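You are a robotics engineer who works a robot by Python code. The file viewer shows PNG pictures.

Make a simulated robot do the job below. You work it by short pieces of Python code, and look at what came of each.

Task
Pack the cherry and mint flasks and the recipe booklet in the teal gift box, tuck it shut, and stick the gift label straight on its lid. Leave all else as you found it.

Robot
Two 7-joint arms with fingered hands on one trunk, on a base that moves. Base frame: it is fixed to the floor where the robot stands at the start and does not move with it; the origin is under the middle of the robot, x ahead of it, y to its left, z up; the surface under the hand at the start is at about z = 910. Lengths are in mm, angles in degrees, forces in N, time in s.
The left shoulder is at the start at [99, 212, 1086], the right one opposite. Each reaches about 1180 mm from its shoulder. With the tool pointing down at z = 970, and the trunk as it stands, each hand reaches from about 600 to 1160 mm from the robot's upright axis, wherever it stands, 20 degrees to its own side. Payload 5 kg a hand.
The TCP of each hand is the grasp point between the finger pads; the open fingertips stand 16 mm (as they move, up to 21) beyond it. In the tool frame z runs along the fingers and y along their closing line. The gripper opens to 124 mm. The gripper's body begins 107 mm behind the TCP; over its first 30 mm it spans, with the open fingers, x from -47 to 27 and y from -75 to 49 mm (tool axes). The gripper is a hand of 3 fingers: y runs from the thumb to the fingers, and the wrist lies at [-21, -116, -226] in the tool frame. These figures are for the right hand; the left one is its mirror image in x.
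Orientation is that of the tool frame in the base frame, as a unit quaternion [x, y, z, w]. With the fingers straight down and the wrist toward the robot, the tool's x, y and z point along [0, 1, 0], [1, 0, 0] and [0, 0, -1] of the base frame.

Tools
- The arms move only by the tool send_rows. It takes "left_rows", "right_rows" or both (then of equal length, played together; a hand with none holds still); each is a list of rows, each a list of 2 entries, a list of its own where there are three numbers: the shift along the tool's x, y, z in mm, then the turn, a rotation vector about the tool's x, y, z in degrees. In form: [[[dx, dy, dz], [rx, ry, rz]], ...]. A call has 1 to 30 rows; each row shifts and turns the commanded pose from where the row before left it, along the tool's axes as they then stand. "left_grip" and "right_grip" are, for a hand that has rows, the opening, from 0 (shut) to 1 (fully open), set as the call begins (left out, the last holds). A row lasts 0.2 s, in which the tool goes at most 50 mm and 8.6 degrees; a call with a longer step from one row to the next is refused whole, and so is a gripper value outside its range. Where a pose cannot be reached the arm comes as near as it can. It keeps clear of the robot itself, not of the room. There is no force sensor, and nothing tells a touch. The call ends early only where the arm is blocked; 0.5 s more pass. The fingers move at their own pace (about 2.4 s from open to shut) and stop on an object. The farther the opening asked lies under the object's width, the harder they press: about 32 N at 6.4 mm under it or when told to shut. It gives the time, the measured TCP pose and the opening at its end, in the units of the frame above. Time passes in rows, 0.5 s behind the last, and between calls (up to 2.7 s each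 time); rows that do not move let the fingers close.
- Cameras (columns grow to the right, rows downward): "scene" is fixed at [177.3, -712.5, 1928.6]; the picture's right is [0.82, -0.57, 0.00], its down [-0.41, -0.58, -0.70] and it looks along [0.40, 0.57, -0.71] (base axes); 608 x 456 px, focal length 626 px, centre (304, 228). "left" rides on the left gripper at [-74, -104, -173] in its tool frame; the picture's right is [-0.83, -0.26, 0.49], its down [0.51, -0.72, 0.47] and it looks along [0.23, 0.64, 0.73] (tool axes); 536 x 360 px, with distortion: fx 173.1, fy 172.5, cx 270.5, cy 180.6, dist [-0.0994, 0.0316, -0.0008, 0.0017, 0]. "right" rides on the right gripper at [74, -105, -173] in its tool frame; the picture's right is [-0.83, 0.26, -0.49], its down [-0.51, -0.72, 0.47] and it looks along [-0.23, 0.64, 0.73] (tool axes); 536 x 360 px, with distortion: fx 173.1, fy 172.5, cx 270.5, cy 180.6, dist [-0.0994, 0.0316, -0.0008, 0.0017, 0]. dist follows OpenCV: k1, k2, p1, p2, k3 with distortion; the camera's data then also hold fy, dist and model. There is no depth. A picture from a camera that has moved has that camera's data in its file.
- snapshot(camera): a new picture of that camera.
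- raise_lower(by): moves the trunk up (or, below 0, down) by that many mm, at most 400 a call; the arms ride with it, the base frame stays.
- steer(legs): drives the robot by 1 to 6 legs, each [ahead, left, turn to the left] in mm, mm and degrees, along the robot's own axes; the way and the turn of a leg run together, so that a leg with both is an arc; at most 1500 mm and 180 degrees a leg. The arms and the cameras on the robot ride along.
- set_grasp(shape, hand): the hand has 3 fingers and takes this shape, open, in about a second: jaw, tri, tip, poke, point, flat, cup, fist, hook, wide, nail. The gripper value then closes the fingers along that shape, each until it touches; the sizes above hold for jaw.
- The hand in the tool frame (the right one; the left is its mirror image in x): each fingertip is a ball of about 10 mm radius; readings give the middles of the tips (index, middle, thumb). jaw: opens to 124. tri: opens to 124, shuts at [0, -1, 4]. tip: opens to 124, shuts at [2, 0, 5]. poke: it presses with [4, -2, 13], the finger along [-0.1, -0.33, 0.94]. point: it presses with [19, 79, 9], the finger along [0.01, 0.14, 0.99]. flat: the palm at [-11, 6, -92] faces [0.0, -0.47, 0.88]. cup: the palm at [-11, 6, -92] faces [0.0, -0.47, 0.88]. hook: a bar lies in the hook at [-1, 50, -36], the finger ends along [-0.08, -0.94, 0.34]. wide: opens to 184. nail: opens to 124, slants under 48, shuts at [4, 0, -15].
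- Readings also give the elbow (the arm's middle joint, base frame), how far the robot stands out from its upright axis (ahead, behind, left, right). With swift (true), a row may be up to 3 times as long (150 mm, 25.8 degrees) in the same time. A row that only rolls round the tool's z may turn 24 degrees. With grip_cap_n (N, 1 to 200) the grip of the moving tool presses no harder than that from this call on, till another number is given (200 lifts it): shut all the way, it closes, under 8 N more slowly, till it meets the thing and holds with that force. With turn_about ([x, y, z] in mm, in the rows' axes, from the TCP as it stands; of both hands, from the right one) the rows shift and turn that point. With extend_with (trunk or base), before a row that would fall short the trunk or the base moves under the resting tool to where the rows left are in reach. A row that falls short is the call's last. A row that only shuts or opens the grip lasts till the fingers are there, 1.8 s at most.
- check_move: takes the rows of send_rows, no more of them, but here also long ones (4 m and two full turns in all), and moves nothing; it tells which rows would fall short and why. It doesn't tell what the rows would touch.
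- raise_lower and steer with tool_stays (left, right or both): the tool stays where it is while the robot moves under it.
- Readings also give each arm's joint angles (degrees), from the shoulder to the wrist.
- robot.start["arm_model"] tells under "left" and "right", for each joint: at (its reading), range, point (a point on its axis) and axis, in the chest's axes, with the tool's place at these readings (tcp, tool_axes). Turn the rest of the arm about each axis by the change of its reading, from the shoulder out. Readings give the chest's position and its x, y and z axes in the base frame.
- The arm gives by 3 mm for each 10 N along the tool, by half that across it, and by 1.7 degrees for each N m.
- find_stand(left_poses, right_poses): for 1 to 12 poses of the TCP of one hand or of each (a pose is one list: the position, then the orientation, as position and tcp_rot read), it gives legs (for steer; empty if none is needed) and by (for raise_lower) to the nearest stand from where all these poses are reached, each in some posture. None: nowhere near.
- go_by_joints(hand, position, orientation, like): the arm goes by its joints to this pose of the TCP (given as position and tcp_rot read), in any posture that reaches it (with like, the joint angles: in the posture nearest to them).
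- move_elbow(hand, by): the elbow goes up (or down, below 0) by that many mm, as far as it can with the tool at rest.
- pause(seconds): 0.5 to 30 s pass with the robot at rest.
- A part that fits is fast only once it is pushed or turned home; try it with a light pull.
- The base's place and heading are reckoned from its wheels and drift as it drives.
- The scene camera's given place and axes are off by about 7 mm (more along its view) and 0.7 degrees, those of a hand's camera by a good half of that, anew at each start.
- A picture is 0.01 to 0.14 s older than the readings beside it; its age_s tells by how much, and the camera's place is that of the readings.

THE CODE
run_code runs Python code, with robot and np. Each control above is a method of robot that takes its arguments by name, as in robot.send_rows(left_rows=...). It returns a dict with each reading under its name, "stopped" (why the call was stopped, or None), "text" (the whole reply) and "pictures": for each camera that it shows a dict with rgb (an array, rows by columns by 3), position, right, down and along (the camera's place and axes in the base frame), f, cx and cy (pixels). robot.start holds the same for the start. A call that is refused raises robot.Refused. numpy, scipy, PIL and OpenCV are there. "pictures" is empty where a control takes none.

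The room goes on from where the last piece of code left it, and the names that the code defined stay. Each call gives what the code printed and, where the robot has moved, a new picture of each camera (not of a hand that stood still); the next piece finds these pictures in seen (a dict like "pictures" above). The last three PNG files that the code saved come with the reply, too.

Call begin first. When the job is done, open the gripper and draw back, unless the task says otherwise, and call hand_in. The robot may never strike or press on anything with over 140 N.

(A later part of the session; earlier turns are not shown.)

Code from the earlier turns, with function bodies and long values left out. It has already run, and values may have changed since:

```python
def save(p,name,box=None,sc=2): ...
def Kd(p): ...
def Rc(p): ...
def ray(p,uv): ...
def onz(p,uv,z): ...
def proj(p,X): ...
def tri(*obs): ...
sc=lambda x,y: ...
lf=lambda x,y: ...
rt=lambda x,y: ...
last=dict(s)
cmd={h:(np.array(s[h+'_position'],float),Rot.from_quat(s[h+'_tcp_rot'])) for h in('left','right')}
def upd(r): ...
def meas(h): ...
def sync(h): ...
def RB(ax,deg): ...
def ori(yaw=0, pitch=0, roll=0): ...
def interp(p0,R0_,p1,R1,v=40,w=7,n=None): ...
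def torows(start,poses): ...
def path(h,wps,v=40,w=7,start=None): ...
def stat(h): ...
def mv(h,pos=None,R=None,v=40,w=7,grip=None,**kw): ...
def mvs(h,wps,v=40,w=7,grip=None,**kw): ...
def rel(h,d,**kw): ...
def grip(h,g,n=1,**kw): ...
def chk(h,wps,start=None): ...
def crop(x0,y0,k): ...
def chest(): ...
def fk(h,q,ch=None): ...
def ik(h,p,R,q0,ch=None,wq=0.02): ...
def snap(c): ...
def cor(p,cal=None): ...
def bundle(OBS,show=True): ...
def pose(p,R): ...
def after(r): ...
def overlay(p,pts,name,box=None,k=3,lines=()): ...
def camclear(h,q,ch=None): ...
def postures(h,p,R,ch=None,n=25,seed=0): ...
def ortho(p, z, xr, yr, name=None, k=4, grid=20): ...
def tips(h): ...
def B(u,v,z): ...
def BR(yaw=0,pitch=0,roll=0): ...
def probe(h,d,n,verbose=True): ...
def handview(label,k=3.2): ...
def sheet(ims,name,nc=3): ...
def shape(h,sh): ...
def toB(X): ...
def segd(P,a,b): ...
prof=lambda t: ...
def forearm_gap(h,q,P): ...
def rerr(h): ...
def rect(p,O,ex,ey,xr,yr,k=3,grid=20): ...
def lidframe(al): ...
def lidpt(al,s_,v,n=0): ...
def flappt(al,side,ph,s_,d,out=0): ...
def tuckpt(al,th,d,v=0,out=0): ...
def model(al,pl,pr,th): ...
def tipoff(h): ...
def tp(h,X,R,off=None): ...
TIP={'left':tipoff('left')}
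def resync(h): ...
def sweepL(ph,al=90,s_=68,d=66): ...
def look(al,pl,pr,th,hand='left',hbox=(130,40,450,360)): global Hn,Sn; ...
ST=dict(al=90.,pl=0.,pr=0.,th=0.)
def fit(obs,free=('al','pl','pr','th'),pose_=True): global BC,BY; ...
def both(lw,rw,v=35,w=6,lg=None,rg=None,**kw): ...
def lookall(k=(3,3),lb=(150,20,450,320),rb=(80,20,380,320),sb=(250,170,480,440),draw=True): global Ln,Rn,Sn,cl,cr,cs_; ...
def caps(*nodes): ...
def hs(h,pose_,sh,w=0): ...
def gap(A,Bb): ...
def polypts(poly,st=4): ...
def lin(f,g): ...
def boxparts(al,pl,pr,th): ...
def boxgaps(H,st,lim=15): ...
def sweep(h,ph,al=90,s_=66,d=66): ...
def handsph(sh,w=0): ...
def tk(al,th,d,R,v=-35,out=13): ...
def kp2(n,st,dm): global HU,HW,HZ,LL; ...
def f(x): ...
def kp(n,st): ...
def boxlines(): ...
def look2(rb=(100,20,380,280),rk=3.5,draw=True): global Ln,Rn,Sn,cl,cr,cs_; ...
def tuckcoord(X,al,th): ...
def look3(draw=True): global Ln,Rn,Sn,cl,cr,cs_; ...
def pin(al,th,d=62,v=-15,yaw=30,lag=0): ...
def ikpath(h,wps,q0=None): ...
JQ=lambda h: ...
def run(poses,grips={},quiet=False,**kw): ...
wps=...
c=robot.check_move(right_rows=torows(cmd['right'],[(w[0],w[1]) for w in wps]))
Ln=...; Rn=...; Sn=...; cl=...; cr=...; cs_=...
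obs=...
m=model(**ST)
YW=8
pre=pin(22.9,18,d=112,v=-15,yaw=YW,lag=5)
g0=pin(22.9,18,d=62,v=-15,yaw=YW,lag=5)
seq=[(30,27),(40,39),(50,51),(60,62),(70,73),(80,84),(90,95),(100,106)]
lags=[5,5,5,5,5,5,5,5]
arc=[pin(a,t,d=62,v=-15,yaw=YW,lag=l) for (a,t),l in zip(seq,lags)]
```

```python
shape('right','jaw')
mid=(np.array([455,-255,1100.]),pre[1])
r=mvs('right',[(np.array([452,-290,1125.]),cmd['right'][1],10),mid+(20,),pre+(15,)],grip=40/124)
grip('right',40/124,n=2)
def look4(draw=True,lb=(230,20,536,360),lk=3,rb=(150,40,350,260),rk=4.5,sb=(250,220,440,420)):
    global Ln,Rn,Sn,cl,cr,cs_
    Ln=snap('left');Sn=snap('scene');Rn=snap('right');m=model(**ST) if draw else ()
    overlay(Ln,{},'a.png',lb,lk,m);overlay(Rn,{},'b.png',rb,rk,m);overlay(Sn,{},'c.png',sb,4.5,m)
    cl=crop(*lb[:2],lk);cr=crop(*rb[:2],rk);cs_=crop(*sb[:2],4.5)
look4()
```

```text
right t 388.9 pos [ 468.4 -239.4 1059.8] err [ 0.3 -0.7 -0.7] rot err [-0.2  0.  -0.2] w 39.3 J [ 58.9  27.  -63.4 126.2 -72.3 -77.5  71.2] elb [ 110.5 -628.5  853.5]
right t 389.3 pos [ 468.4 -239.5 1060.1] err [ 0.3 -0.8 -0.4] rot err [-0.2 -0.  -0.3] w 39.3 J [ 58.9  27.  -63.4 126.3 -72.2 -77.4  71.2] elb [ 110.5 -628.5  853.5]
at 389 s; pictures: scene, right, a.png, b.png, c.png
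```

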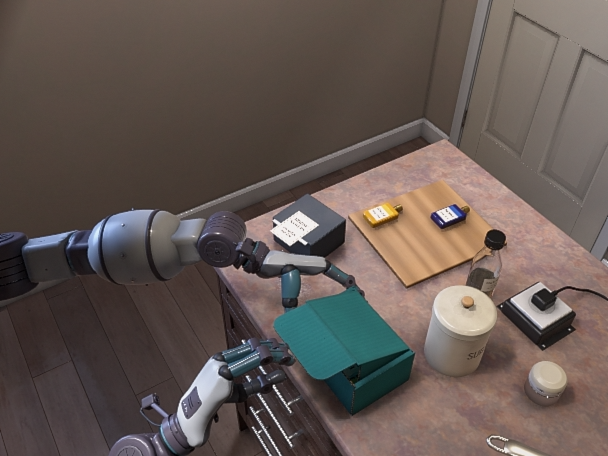

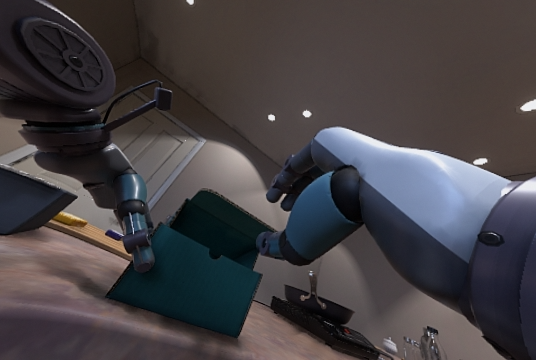

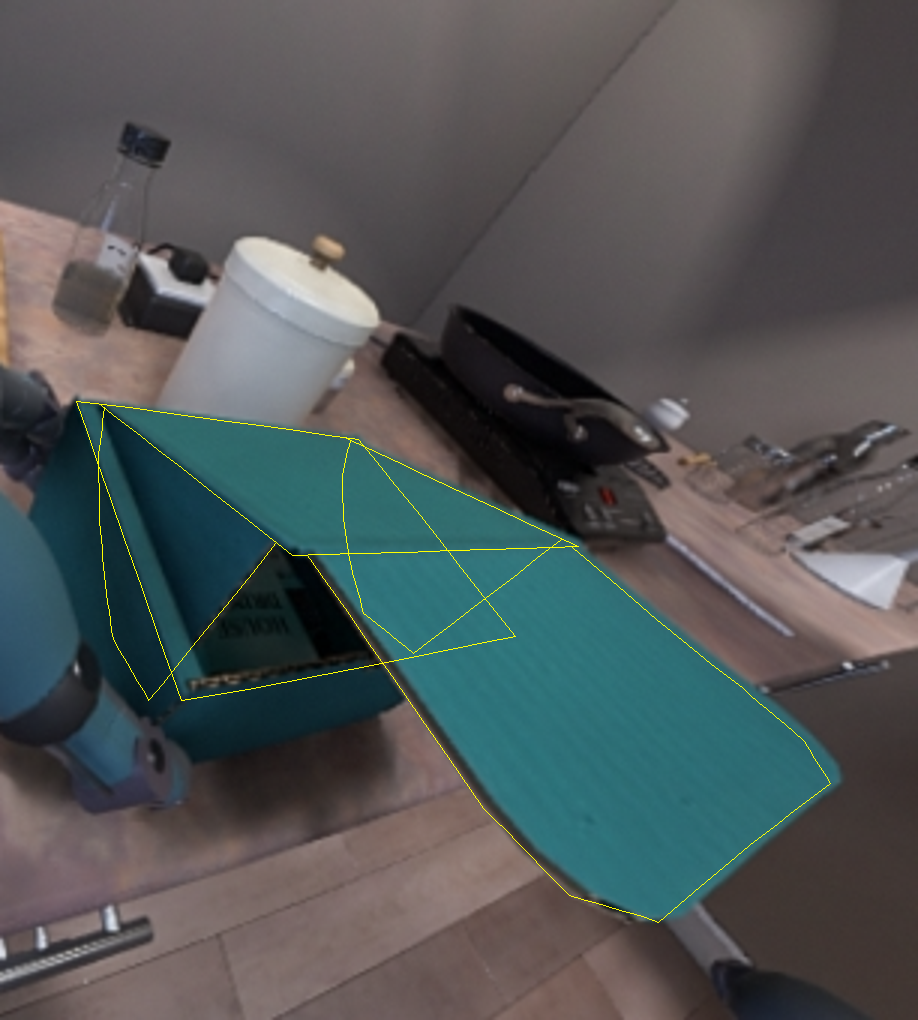

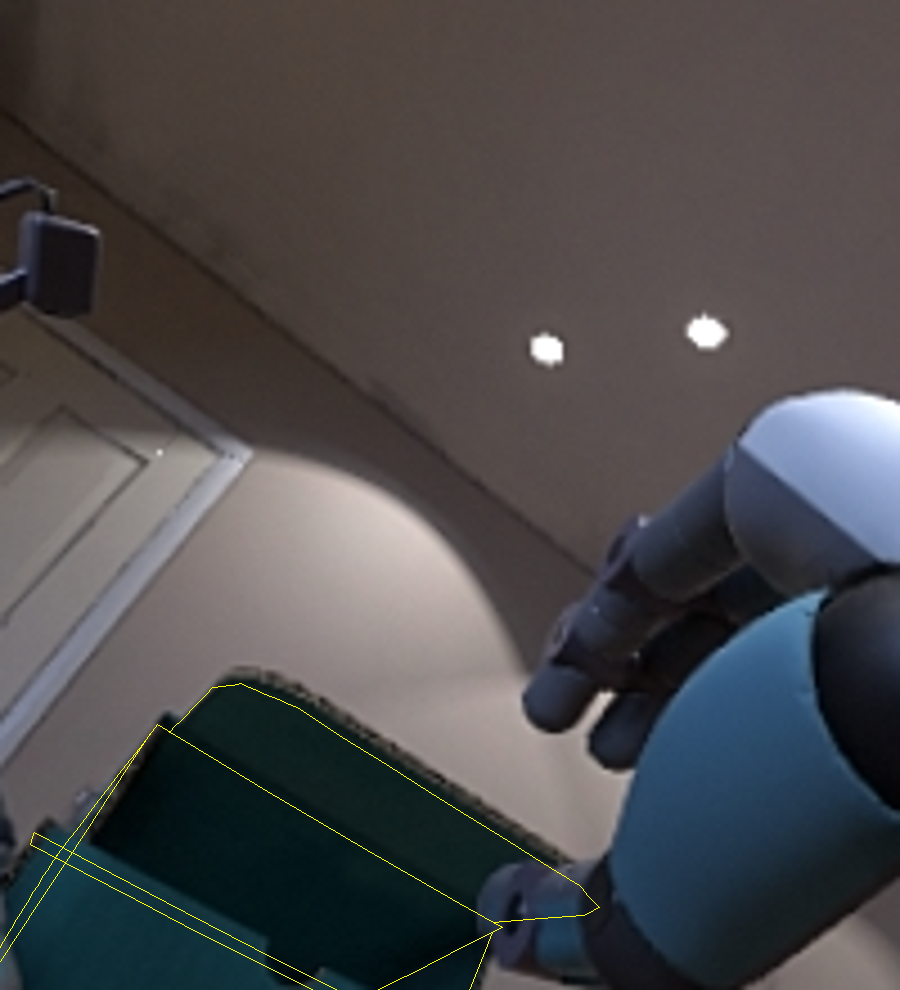

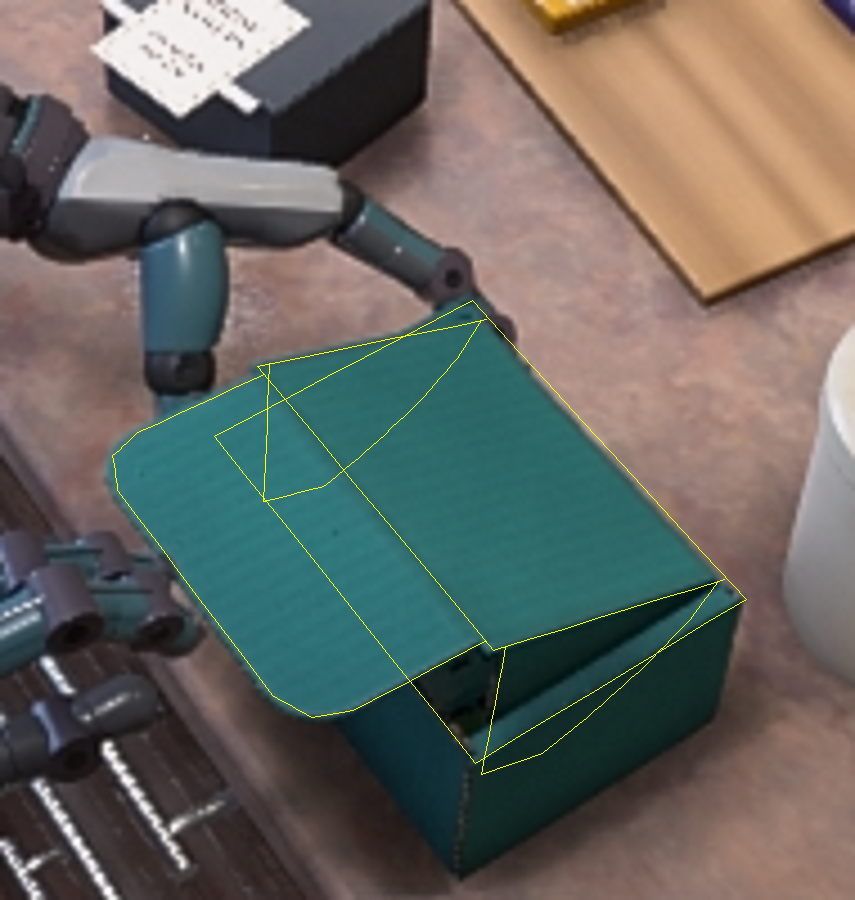

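```python
mv('right',g0[0]+[0,0,1.5],g0[1],v=12)
grip('right',0,n=5,grip_cap_n=22)
cmd_off=np.array([0,0,1.5])
r=mvs('right',[(P[0]+cmd_off,P[1],8) for P in arc[:4]])
print(meas('left')[0]-cmd['left'][0])
ST.update(al=60,th=62)
look4(lb=(200,0,536,320),rb=(130,100,350,320),rk=4,sb=(250,200,440,420))
```

```text
right t 390.7 pos [ 518.2 -239.6 1057.9] err [0.3 0.6 0.2] rot err [-0.1  0.  -0.2] w 39.3 J [ 61.4  26.2 -61.5 120.4 -70.  -74.6  74.6] elb [ 127.3 -621.6  864.8]
right t 393.5 pos [ 517.3 -240.4 1058.3] err [-0.6 -0.2  0.6] rot err [-0.  -0.1 -0.2] w 0.0 J [ 61.4  26.3 -61.5 120.5 -70.1 -74.6  74.7] elb [ 125.1 -620.5  862.8]
right t 396.2 pos [ 566.5 -242.2 1110.5] err [-3.4 -0.4  1. ] rot err [ 0. -0. -0.] w 0.0 J [ 67.4  25.3 -59.9 114.7 -72.  -71.2  79.4] elb [ 165.9 -615.4  887.2]
[1.8 0.8 0.2]
at 396 s; pictures: scene, right, a.png, b.png, c.png
```

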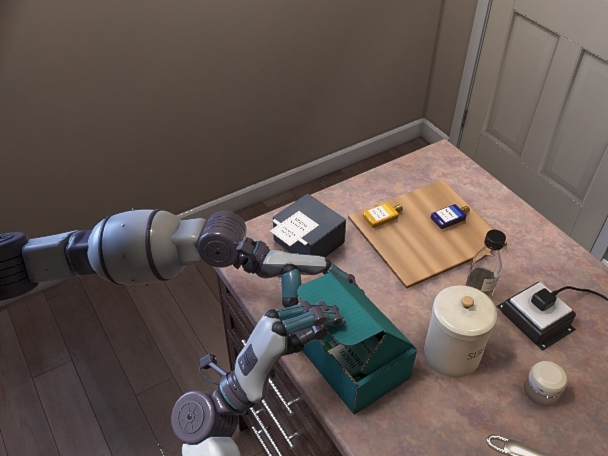

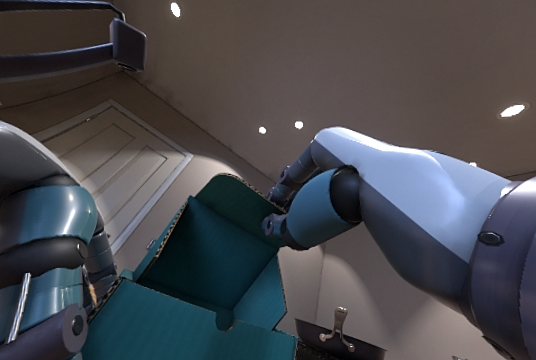

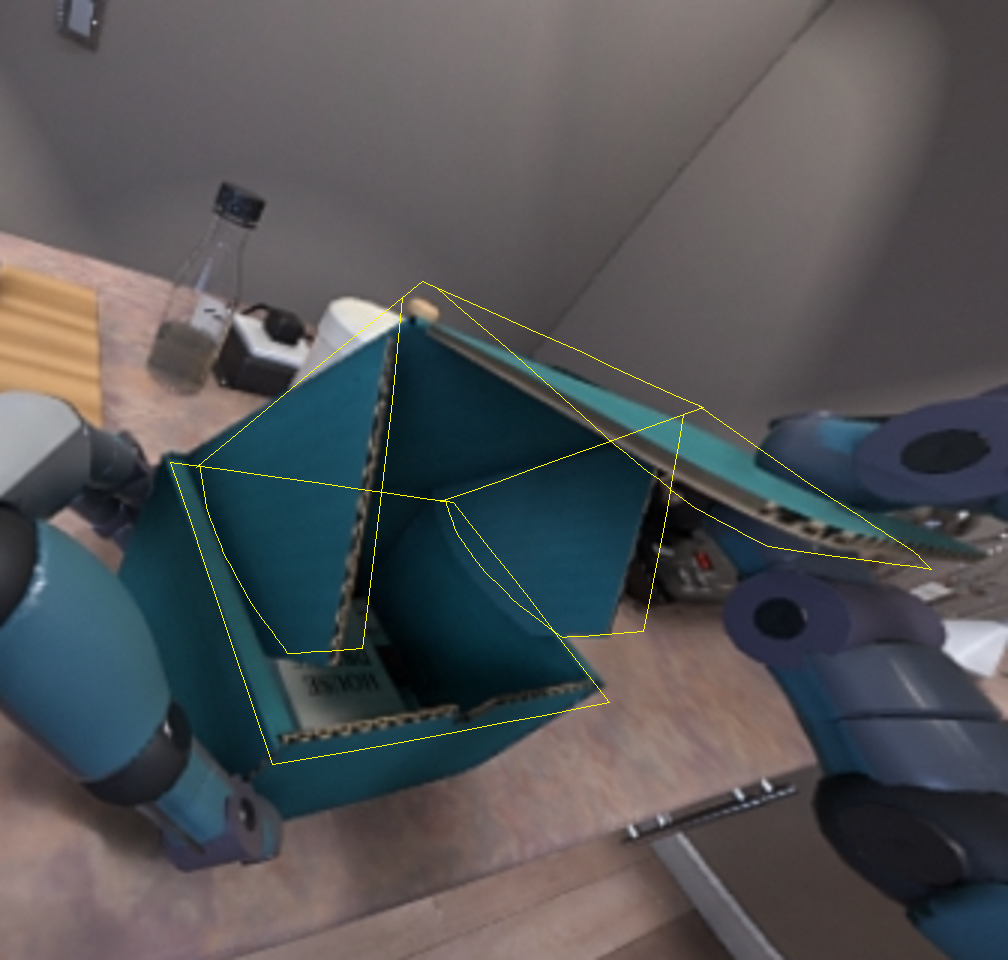

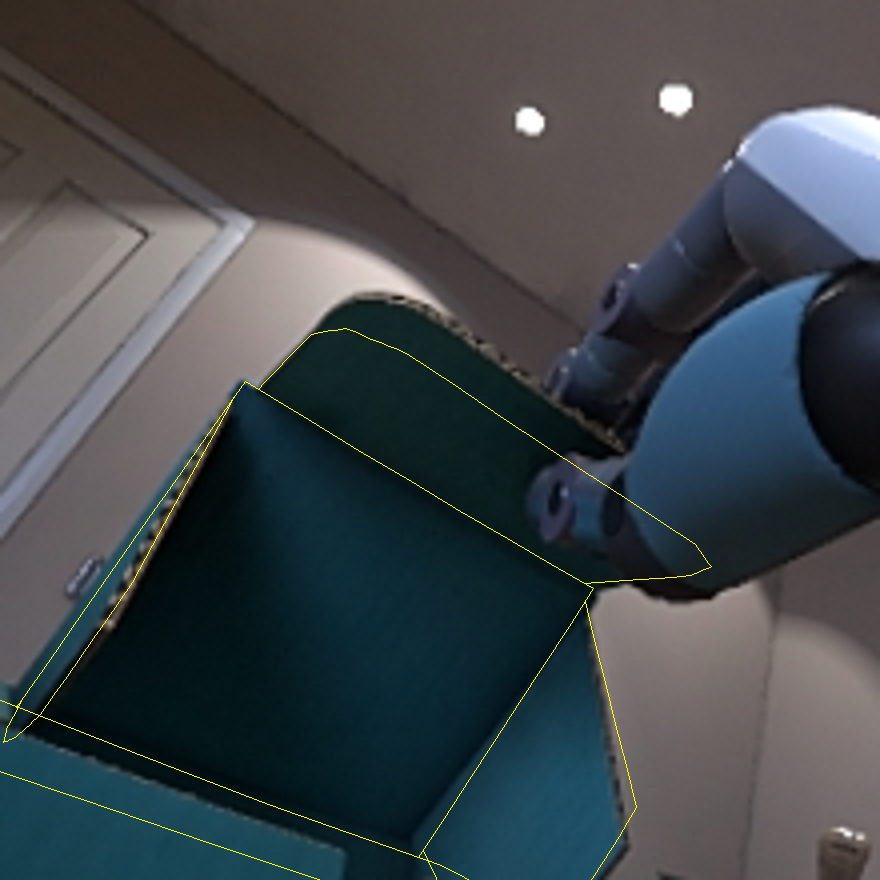

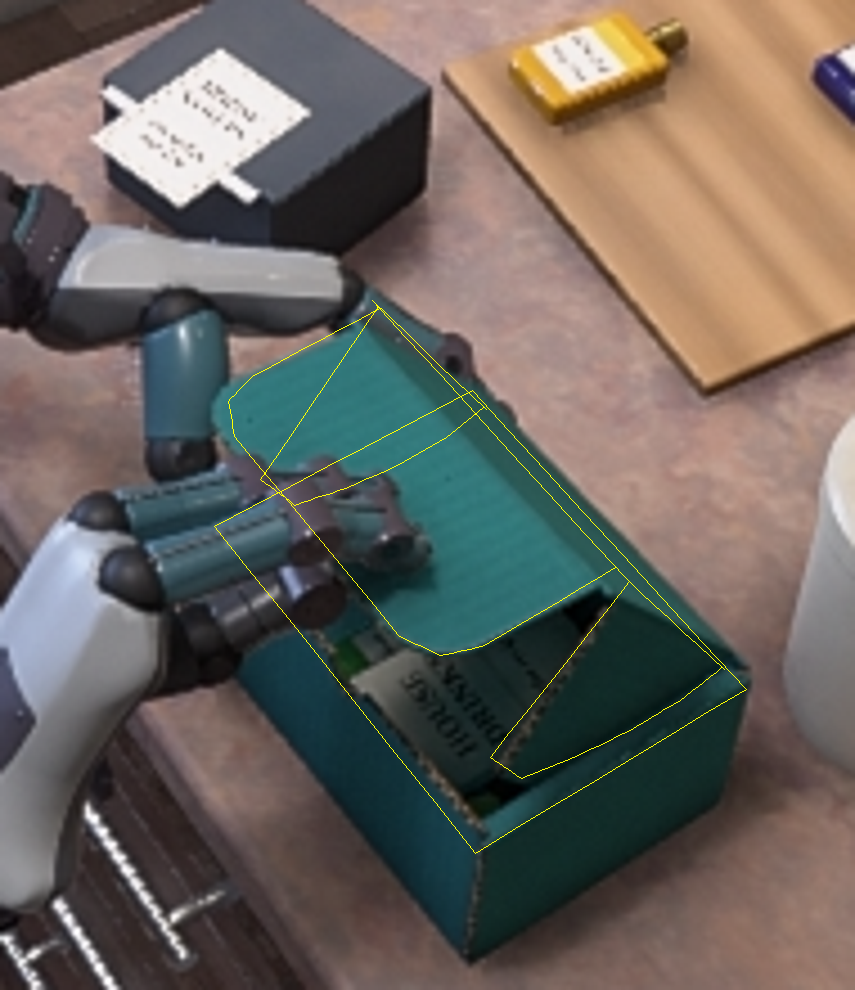

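```python
seq2=[(68,73),(76,84),(84,95)]
arc2=[pin(a,t,d=62,v=-15,yaw=YW,lag=10) for (a,t) in seq2]
for (a,t),P in zip(seq2+[(92,107),(96,114)],arc2+[pin(92,107,v=-15,yaw=YW,lag=14),pin(96,114,v=-15,yaw=YW,lag=16)]):
    H=hs('right',P,'jaw',3);print(a,t,P[0].round(),boxgaps(H,dict(al=a-4,th=t-8,pl=91,pr=91),40),gap(H,hs('left',meas('left'),'wide',135)))
r=mvs('right',[(P[0],P[1],8) for P in arc2])
print(meas('left')[0]-cmd['left'][0])
ST.update(al=80,th=86)
look4(lb=(200,0,536,320),rb=(0,0,400,360),rk=2.5,sb=(250,200,440,420))
```

```text
68 73 [ 586. -242. 1112.] [(36, 'index', 'lid'), (-2, 'index', 'tuck')] (114, 'body', 'thumb')
76 84 [ 603. -243. 1114.] [(35, 'index', 'lid'), (-3, 'index', 'tuck')] (92, 'body', 'thumb')
84 95 [ 620. -243. 1114.] [(35, 'index', 'lid'), (-5, 'index', 'tuck')] (67, 'body', 'thumb')
92 107 [ 638. -244. 1111.] [(34, 'index', 'lid'), (37, 'middle', 'flapR'), (-7, 'index', 'tuck')] (49, 'body', 'thumb')
96 114 [ 648. -244. 1107.] [(33, 'index', 'lid'), (35, 'middle', 'flapR'), (-8, 'index', 'tuck')] (36, 'body', 'thumb')
right t 398.5 pos [ 618.3 -242.6 1116. ] err [-1.8  0.7  1.7] rot err [-0.1 -0.3  0.3] w 0.0 J [ 70.3  24.2 -59.7 106.1 -76.5 -68.3  87.8] elb [ 184.4 -604.2  902.5]
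[ 1.6  0.6 -0.3]
at 398 s; pictures: scene, right, a.png, b.png, c.png
```

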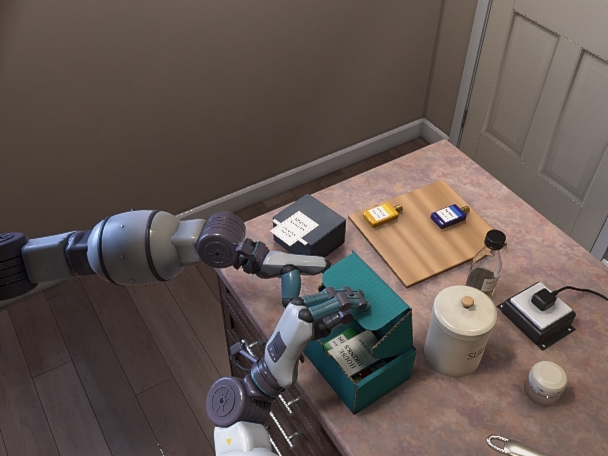

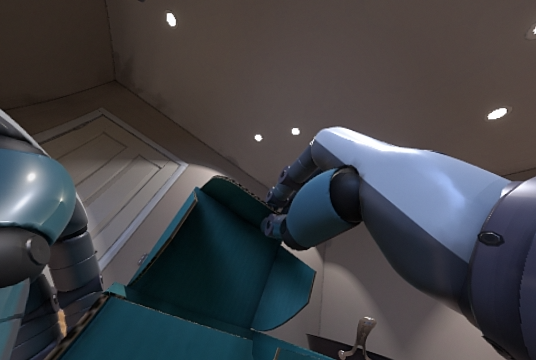

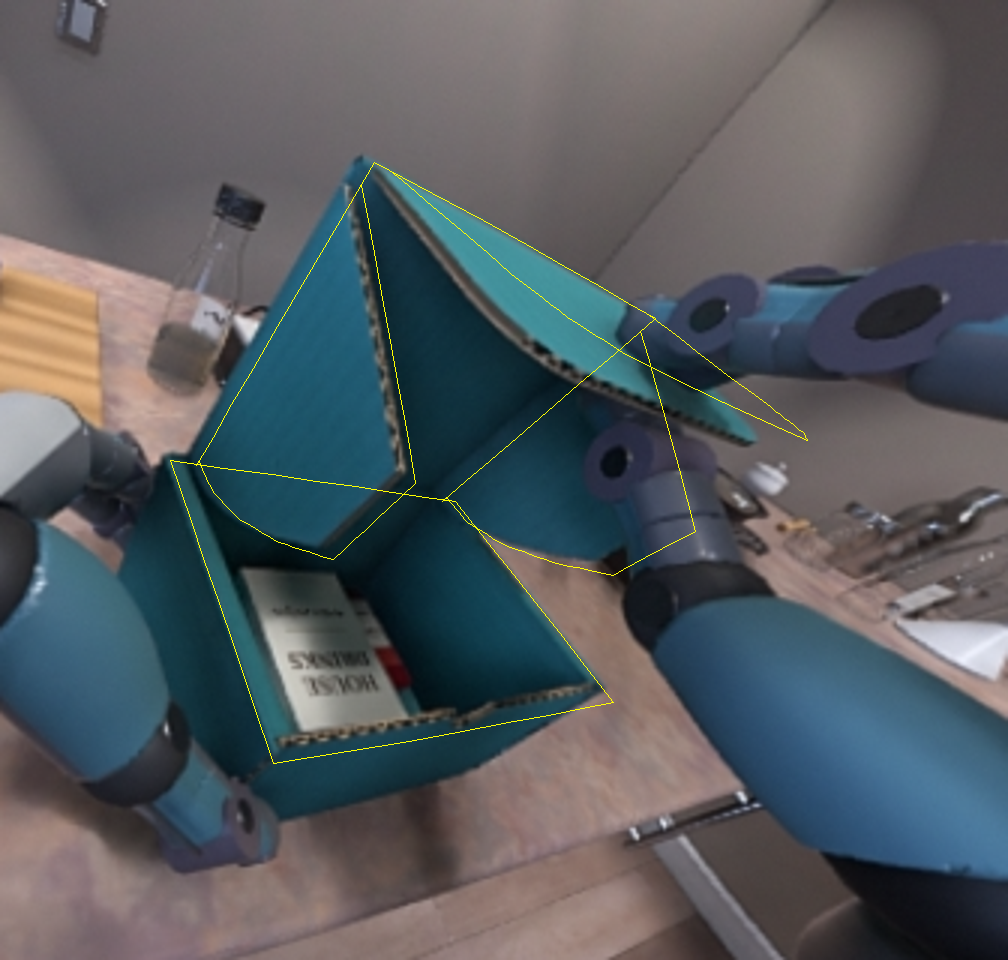

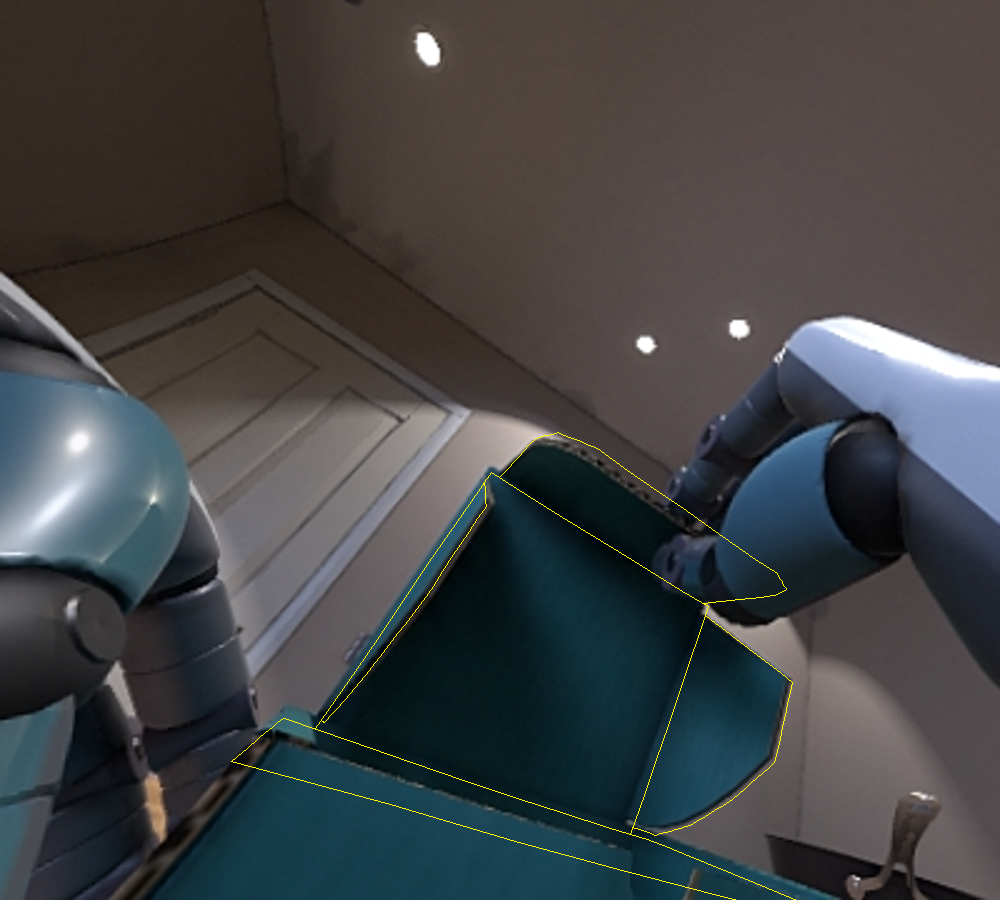

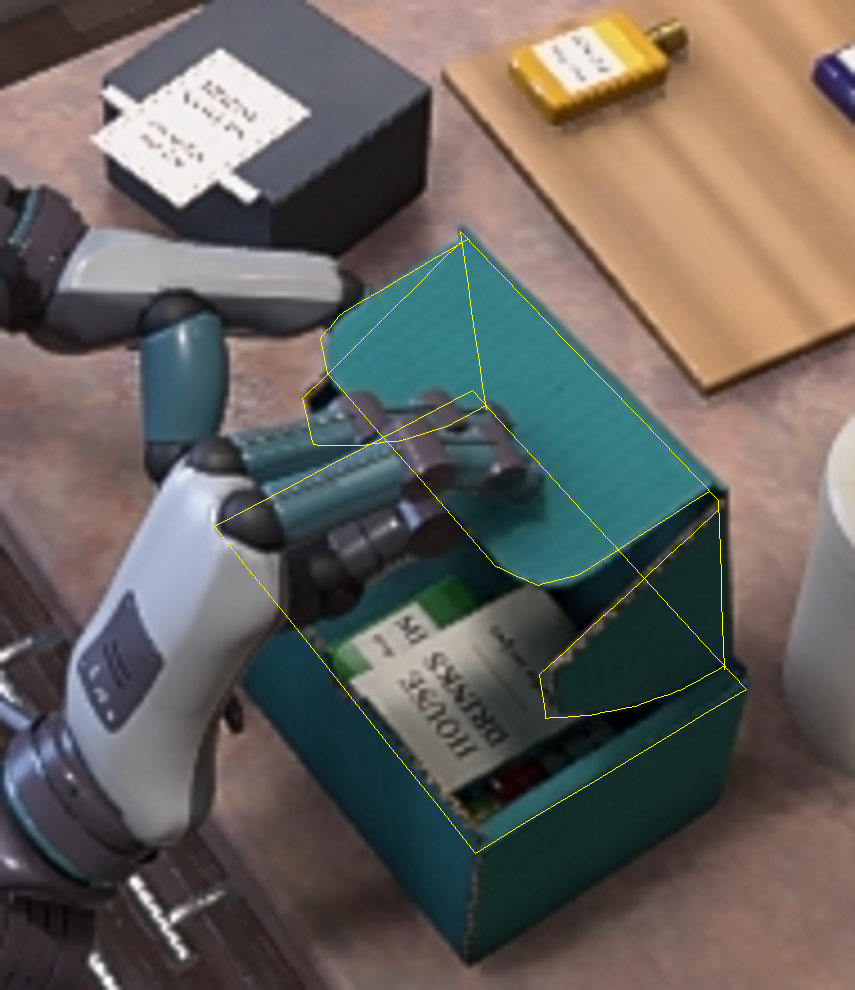

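```python
r=mvs('right',[pin(88,102,v=-15,yaw=YW,lag=12)+(8,),pin(91,108,v=-15,yaw=YW,lag=14)+(8,)])
ST.update(al=89,th=107);L1=snap('left');overlay(L1,{},'b.png',(200,0,536,320),3,model(**ST))
r=mvs('right',[pin(84,96,v=-15,yaw=YW,lag=10)+(12,),pin(74,82,v=-15,yaw=YW,lag=8)+(12,),pin(62,68,v=-15,yaw=YW,lag=6)+(12,)])
grip('right',44/124,n=6)
ST.update(al=60,th=66)
Ln=snap('left');overlay(Ln,{},'a.png',(200,0,536,320),3,model(**ST))
Sn=snap('scene');overlay(Sn,{},'c.png',(250,200,440,420),4.5,model(**ST))
```

```text
right t 399.5 pos [ 635.9 -242.5 1109.7] err [-0.9  1.3  1.1] rot err [ 0.  -0.6  0.4] w 0.0 J [ 71.   23.5 -60.  102.1 -79.8 -67.8  92.2] elb [ 189.1 -599.   904.3]
right t 401.4 pos [ 574.1 -241.6 1104.5] err [ 0.1  0.3 -1.3] rot err [-0.2 -0.  -0.1] w 0.0 J [ 67.   25.3 -60.5 112.1 -76.7 -70.7  83.5] elb [ 164.  -611.6  886.9]
right t 404.1 pos [ 574.5 -241.6 1104.8] err [ 0.5  0.3 -1. ] rot err [-0.2  0.  -0.1] w 44.1 J [ 67.   25.3 -60.4 112.1 -76.6 -70.6  83.4] elb [ 164.  -611.6  886.9]
at 404 s; pictures: scene, right, b.png, a.png, c.png
```

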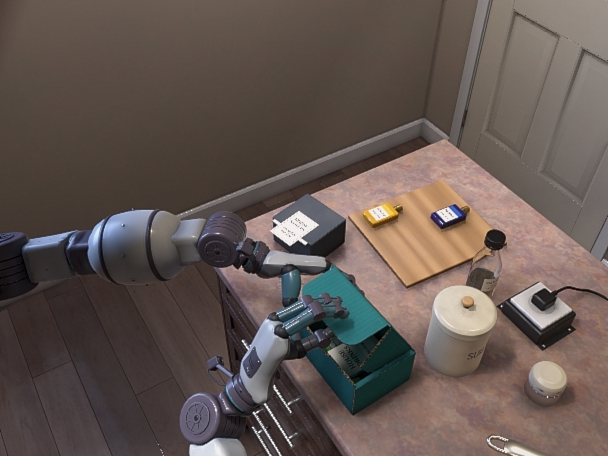

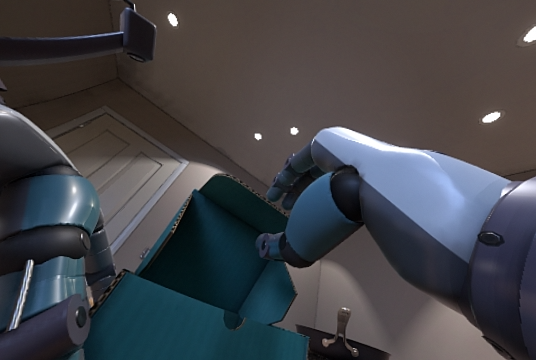

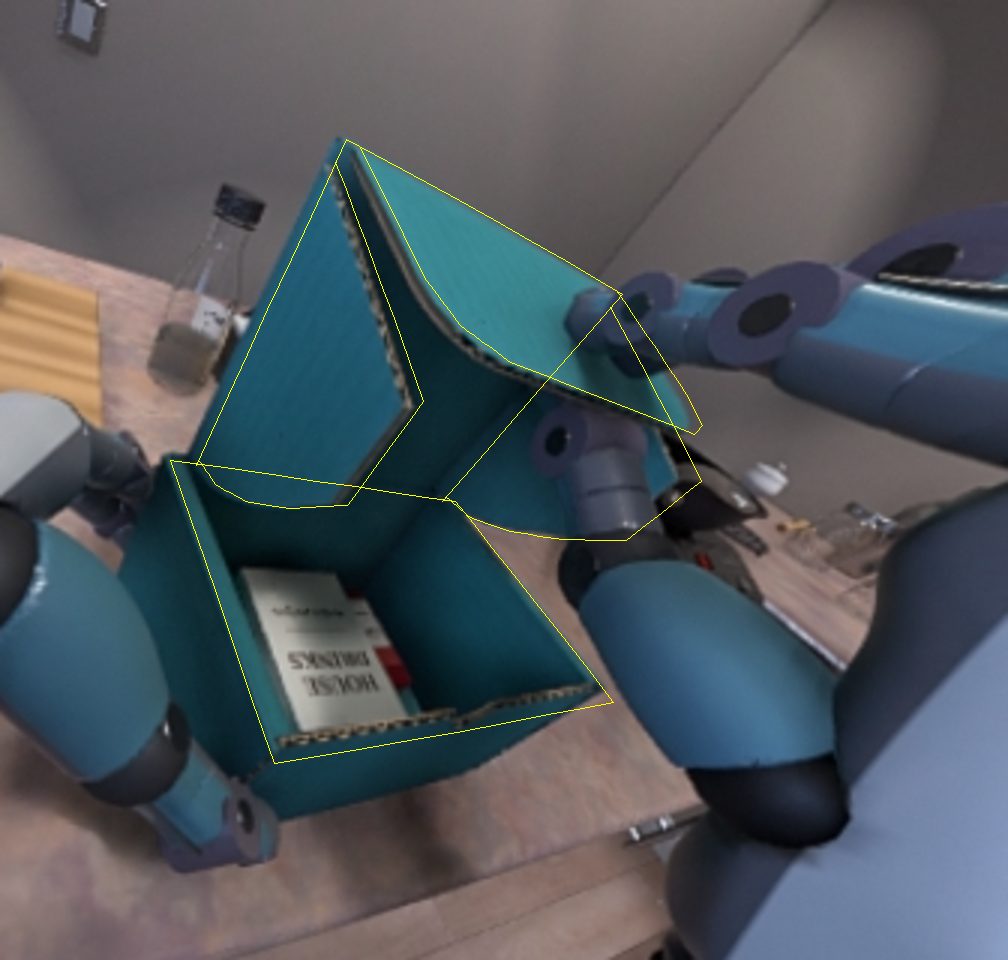

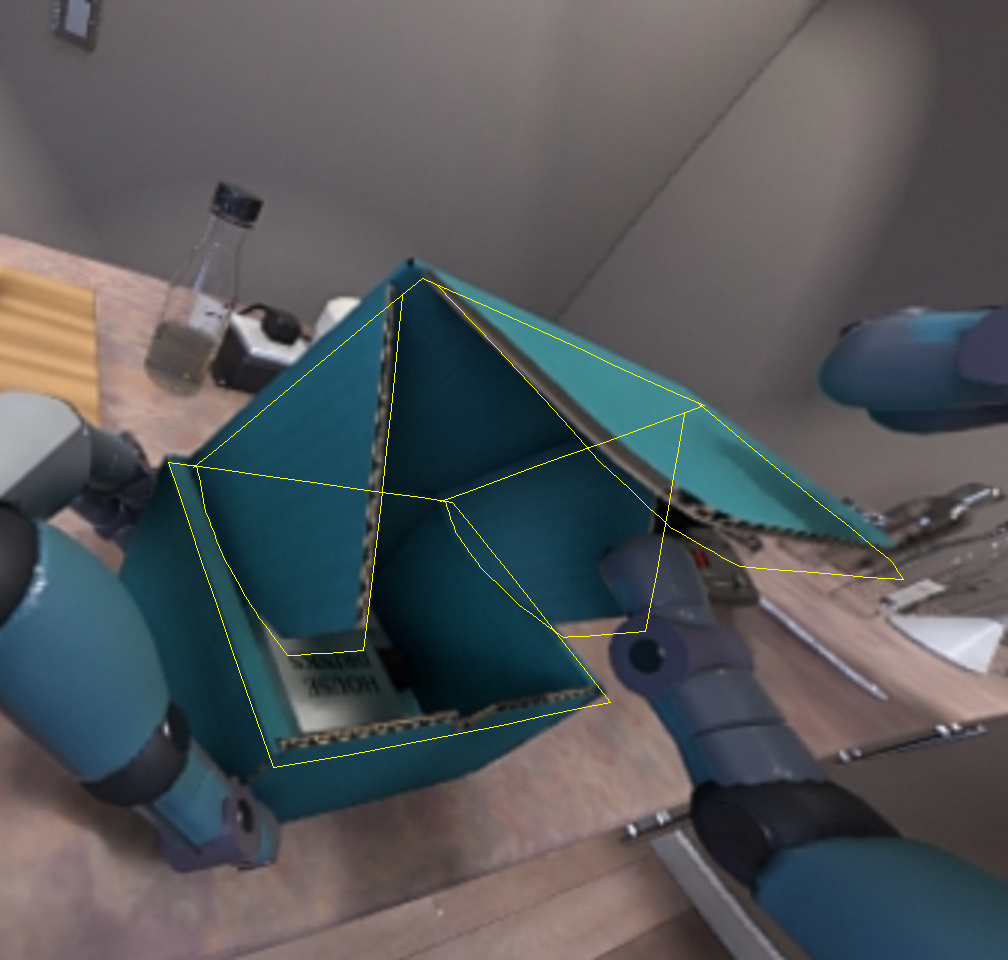

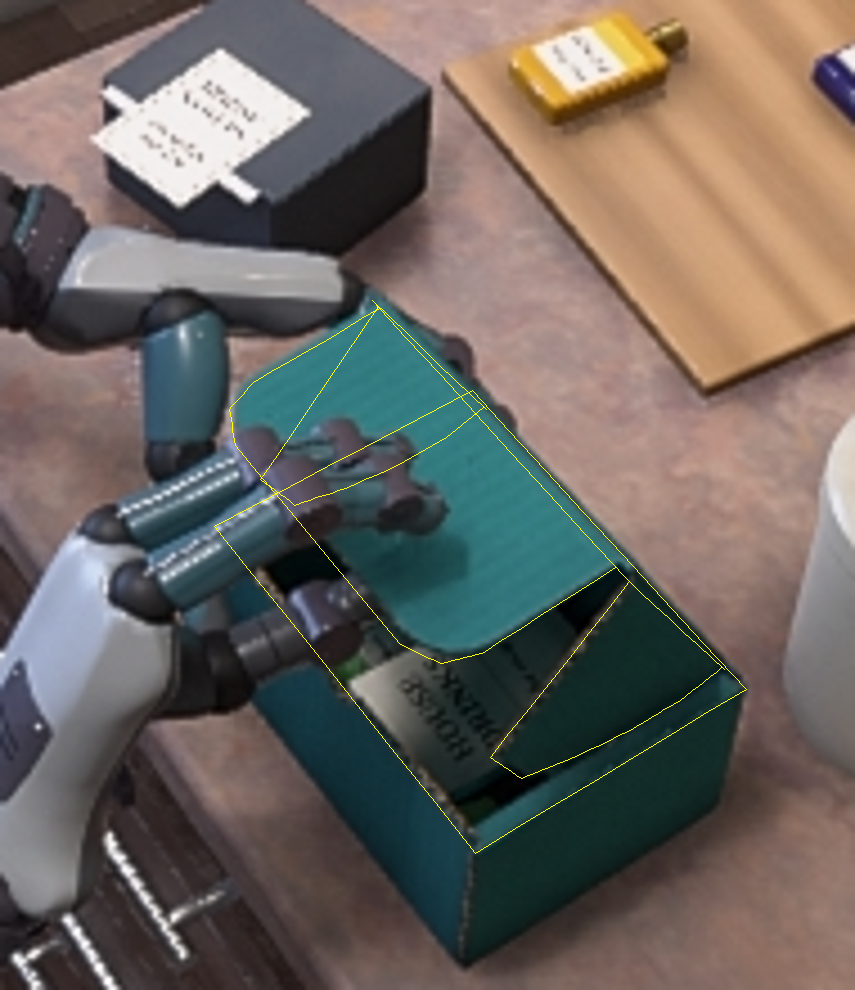

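```python
p,R=cmd['right']
mvs('right',[(p+np.array([-70,0,-3]),R,15),(p+np.array([-110,-20,10]),BR(20,65,0),20)])
shape('right','point')
Ln=snap('left');Sn=snap('scene');Rn=snap('right')
overlay(Ln,{},'a.png',(200,0,536,320),3,());overlay(Rn,{},'b.png',(60,130,320,360),3.8,());overlay(Sn,{},'c.png',(260,220,440,420),5,())
cl=crop(200,0,3);cr=crop(60,130,3.8);cs_=crop(260,220,5)
```

```text
right t 406.5 pos [ 463.5 -260.8 1114.3] err [-0.5  1.1 -1.5] rot err [-0.3 -0.   0. ] w 44.4 J [ 70.9  39.5 -58.4 140.3 -29.  -72.2  49.2] elb [ 146.3 -717.2  951.7]
at 408 s; pictures: scene, right, a.png, b.png, c.png
```

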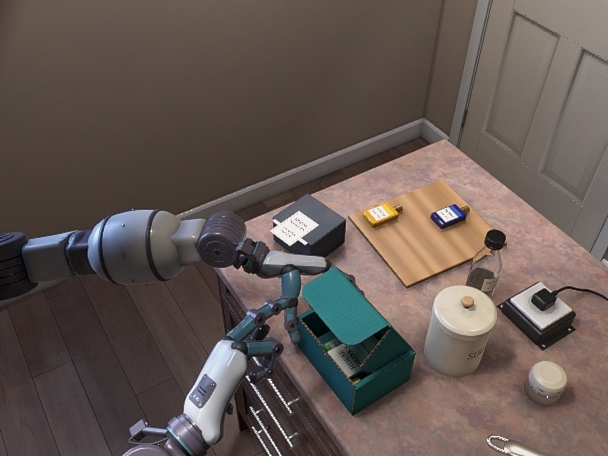

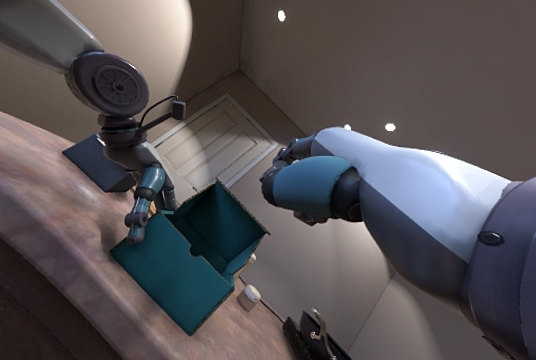

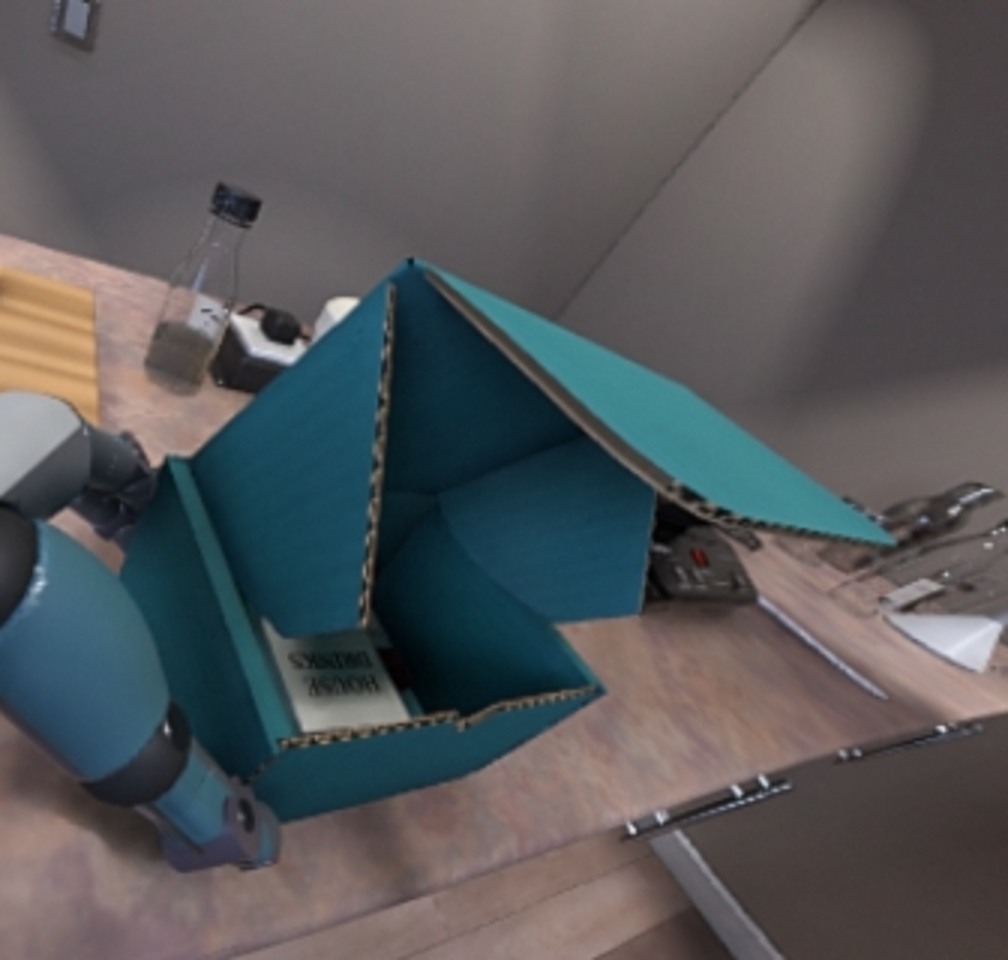

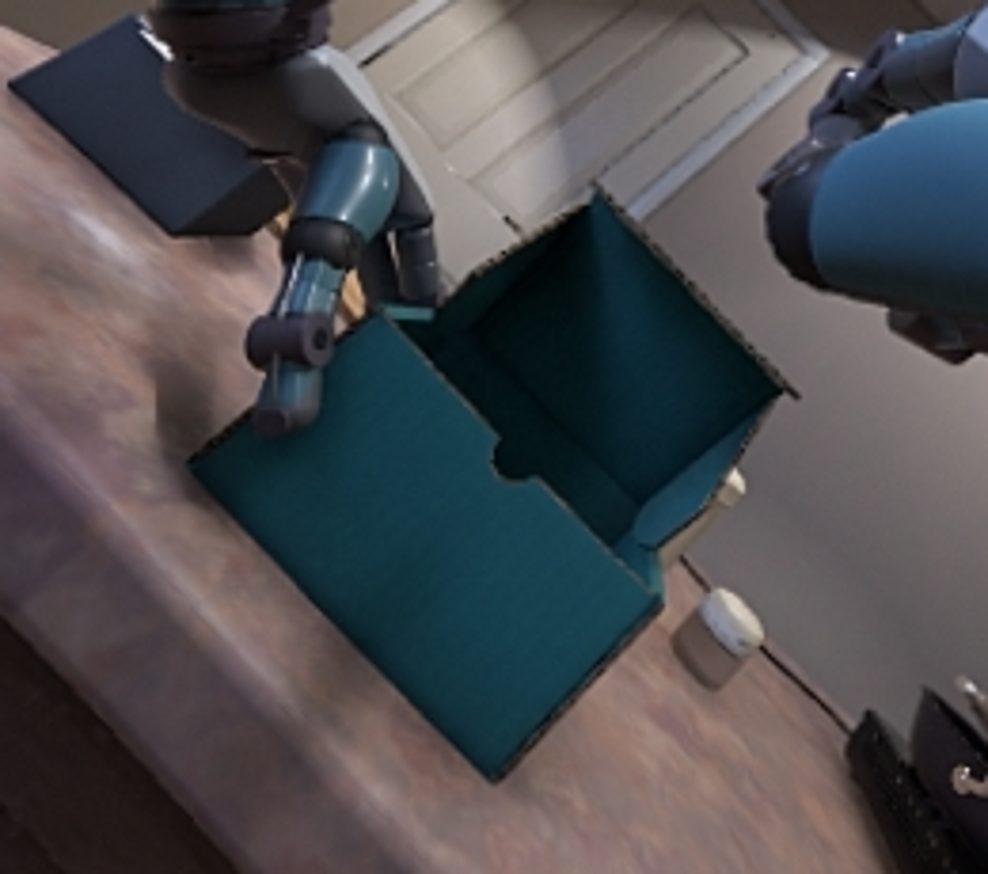

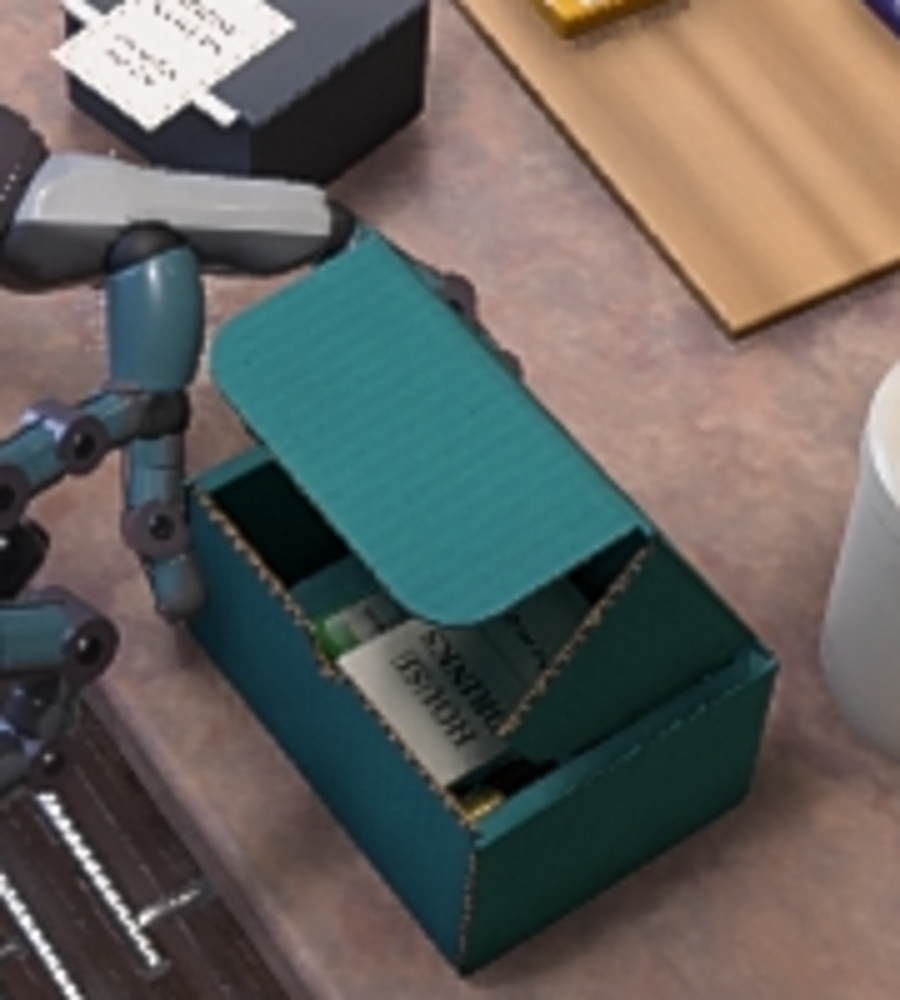

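```python
print(last['right_fingertips'],last['right_grip_width'])
obs=[(Sn,'FRt',cs_(476,850)),(Sn,'FRb',cs_(464,975)),(Sn,'RRt',cs_(778,664)),(Sn,'RRb',cs_(750,797)),(Sn,'FLt',cs_(186,483)),(Sn,'lidL',cs_(362,224)),(Sn,'lidR',cs_(654,528)),
(Ln,'FLt',cl(272,757)),(Ln,'RLt',cl(168,457)),(Ln,'lidL',cl(410,260)),(Ln,'FRt',cl(605,692)),
(Rn,'FLt',cr(380,308)),(Rn,'FRt',cr(665,606)),(Rn,'FLb',cr(187,463)),(Rn,'FRb',cr(497,784)),(Sn,'tL',cs_(216,340)),(Sn,'tR',cs_(455,626))]
ST.update(al=62,th=66)
fit(obs,('al','th'))
RP=BR(30,36,0)
plan=[(62,66,54),(57,78,52),(52,90,50),(48,102,47),(45,112,45),(43,117,44),(38,116,43),(32,113,42),(27,110,41)]
W=[tk(a,t,d,RP,v=-20,out=10) for a,t,d in plan]
up=tk(62,66,56,RP,v=-20,out=35)
ikpath('right',[up]+W)
for (a,t,d),P in zip(plan,W):
    H=hs('right',P,'point');print(a,t,toB(P[0]+P[1].apply(TIP['right'])).round(),'tucktip',tuckpt(a,t,80).round(),boxgaps(H,dict(al=a,th=t,pl=91,pr=91),20),gap(H,hs('left',meas('left'),'wide',135)))
overlay(Ln,{},'a.png',(200,0,536,320),3,model(**ST))
```

```text
[[18.4, 80.9, -1.8], [-13.8, -9.9, -63.7], [23.5, 39.8, -32.0]] 0.0
box [ 632.7 -228.3    0. ] -1.8 {'al': np.float64(61.8), 'pl': np.float64(91.4), 'pr': np.float64(90.8), 'th': np.float64(67.1)} res [1.4 0.7 0.7 0.4 1.  2.6 0.5 1.5 1.1 1.3 2.3 3.2 3.6 1.7 1.9 1.1 1.1]
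   [ 86.  44. -50. 130.  24. -74.  35.] 0.0 0.0 (-49, 98)
   [ 84.  44. -51. 129.  21. -71.  36.] 0.0 0.0 (-51, 97)
   [ 81.  45. -52. 130.  19. -71.  37.] 0.0 0.0 (-53, 96)
   [ 79.  45. -53. 130.  17. -69.  37.] 0.0 0.0 (-54, 95)
   [ 78.  45. -53. 129.  15. -68.  38.] 0.0 0.0 (-55, 94)
   [ 77.  45. -54. 128.  14. -67.  38.] 0.0 0.0 (-56, 94)
   [ 77.  45. -54. 128.  14. -66.  38.] 0.0 0.0 (-56, 94)
   [ 76.  45. -54. 128.  13. -66.  38.] 0.0 0.0 (-57, 93)
   [ 75.  45. -54. 129.  11. -65.  39.] 0.0 0.0 (-58, 93)
   [ 74.  45. -55. 129.  10. -65.  39.] 0.0 0.0 (-59, 92)
62 66 [ -50.  -20. 1118.] tucktip [ -75.    0. 1107.] [(0, 'index', 'tuck')] (161, 'index', 'body')
57 78 [ -57.  -20. 1097.] tucktip [ -79.    0. 1078.] [(-1, 'index', 'tuck')] (150, 'index', 'thumb')
52 90 [ -59.  -20. 1078.] tucktip [ -76.    0. 1051.] [(-1, 'index', 'tuck')] (135, 'index', 'thumb')
48 102 [ -56.  -20. 1063.] tucktip [ -67.    0. 1030.] [(-1, 'index', 'tuck')] (125, 'index', 'thumb')
45 112 [ -51.  -20. 1053.] tucktip [ -56.    0. 1017.] [(-1, 'index', 'tuck')] (119, 'index', 'thumb')
43 117 [ -49.  -20. 1048.] tucktip [ -50.    0. 1010.] [(-1, 'index', 'tuck')] (116, 'index', 'thumb')
38 116 [ -53.  -20. 1039.] tucktip [ -51.    0. 1001.] [(-1, 'index', 'tuck')] (109, 'index', 'thumb')
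32 113 [ -59.  -20. 1028.] tucktip [-55.   0. 989.] [(-1, 'index', 'tuck'), (13, 'index', 'front')] (102, 'index', 'thumb')
27 110 [ -62.  -20. 1020.] tucktip [-57.   0. 980.] [(-2, 'index', 'tuck'), (4, 'index', 'front')] (96, 'index', 'thumb')
at 408 s; pictures: a.png
```

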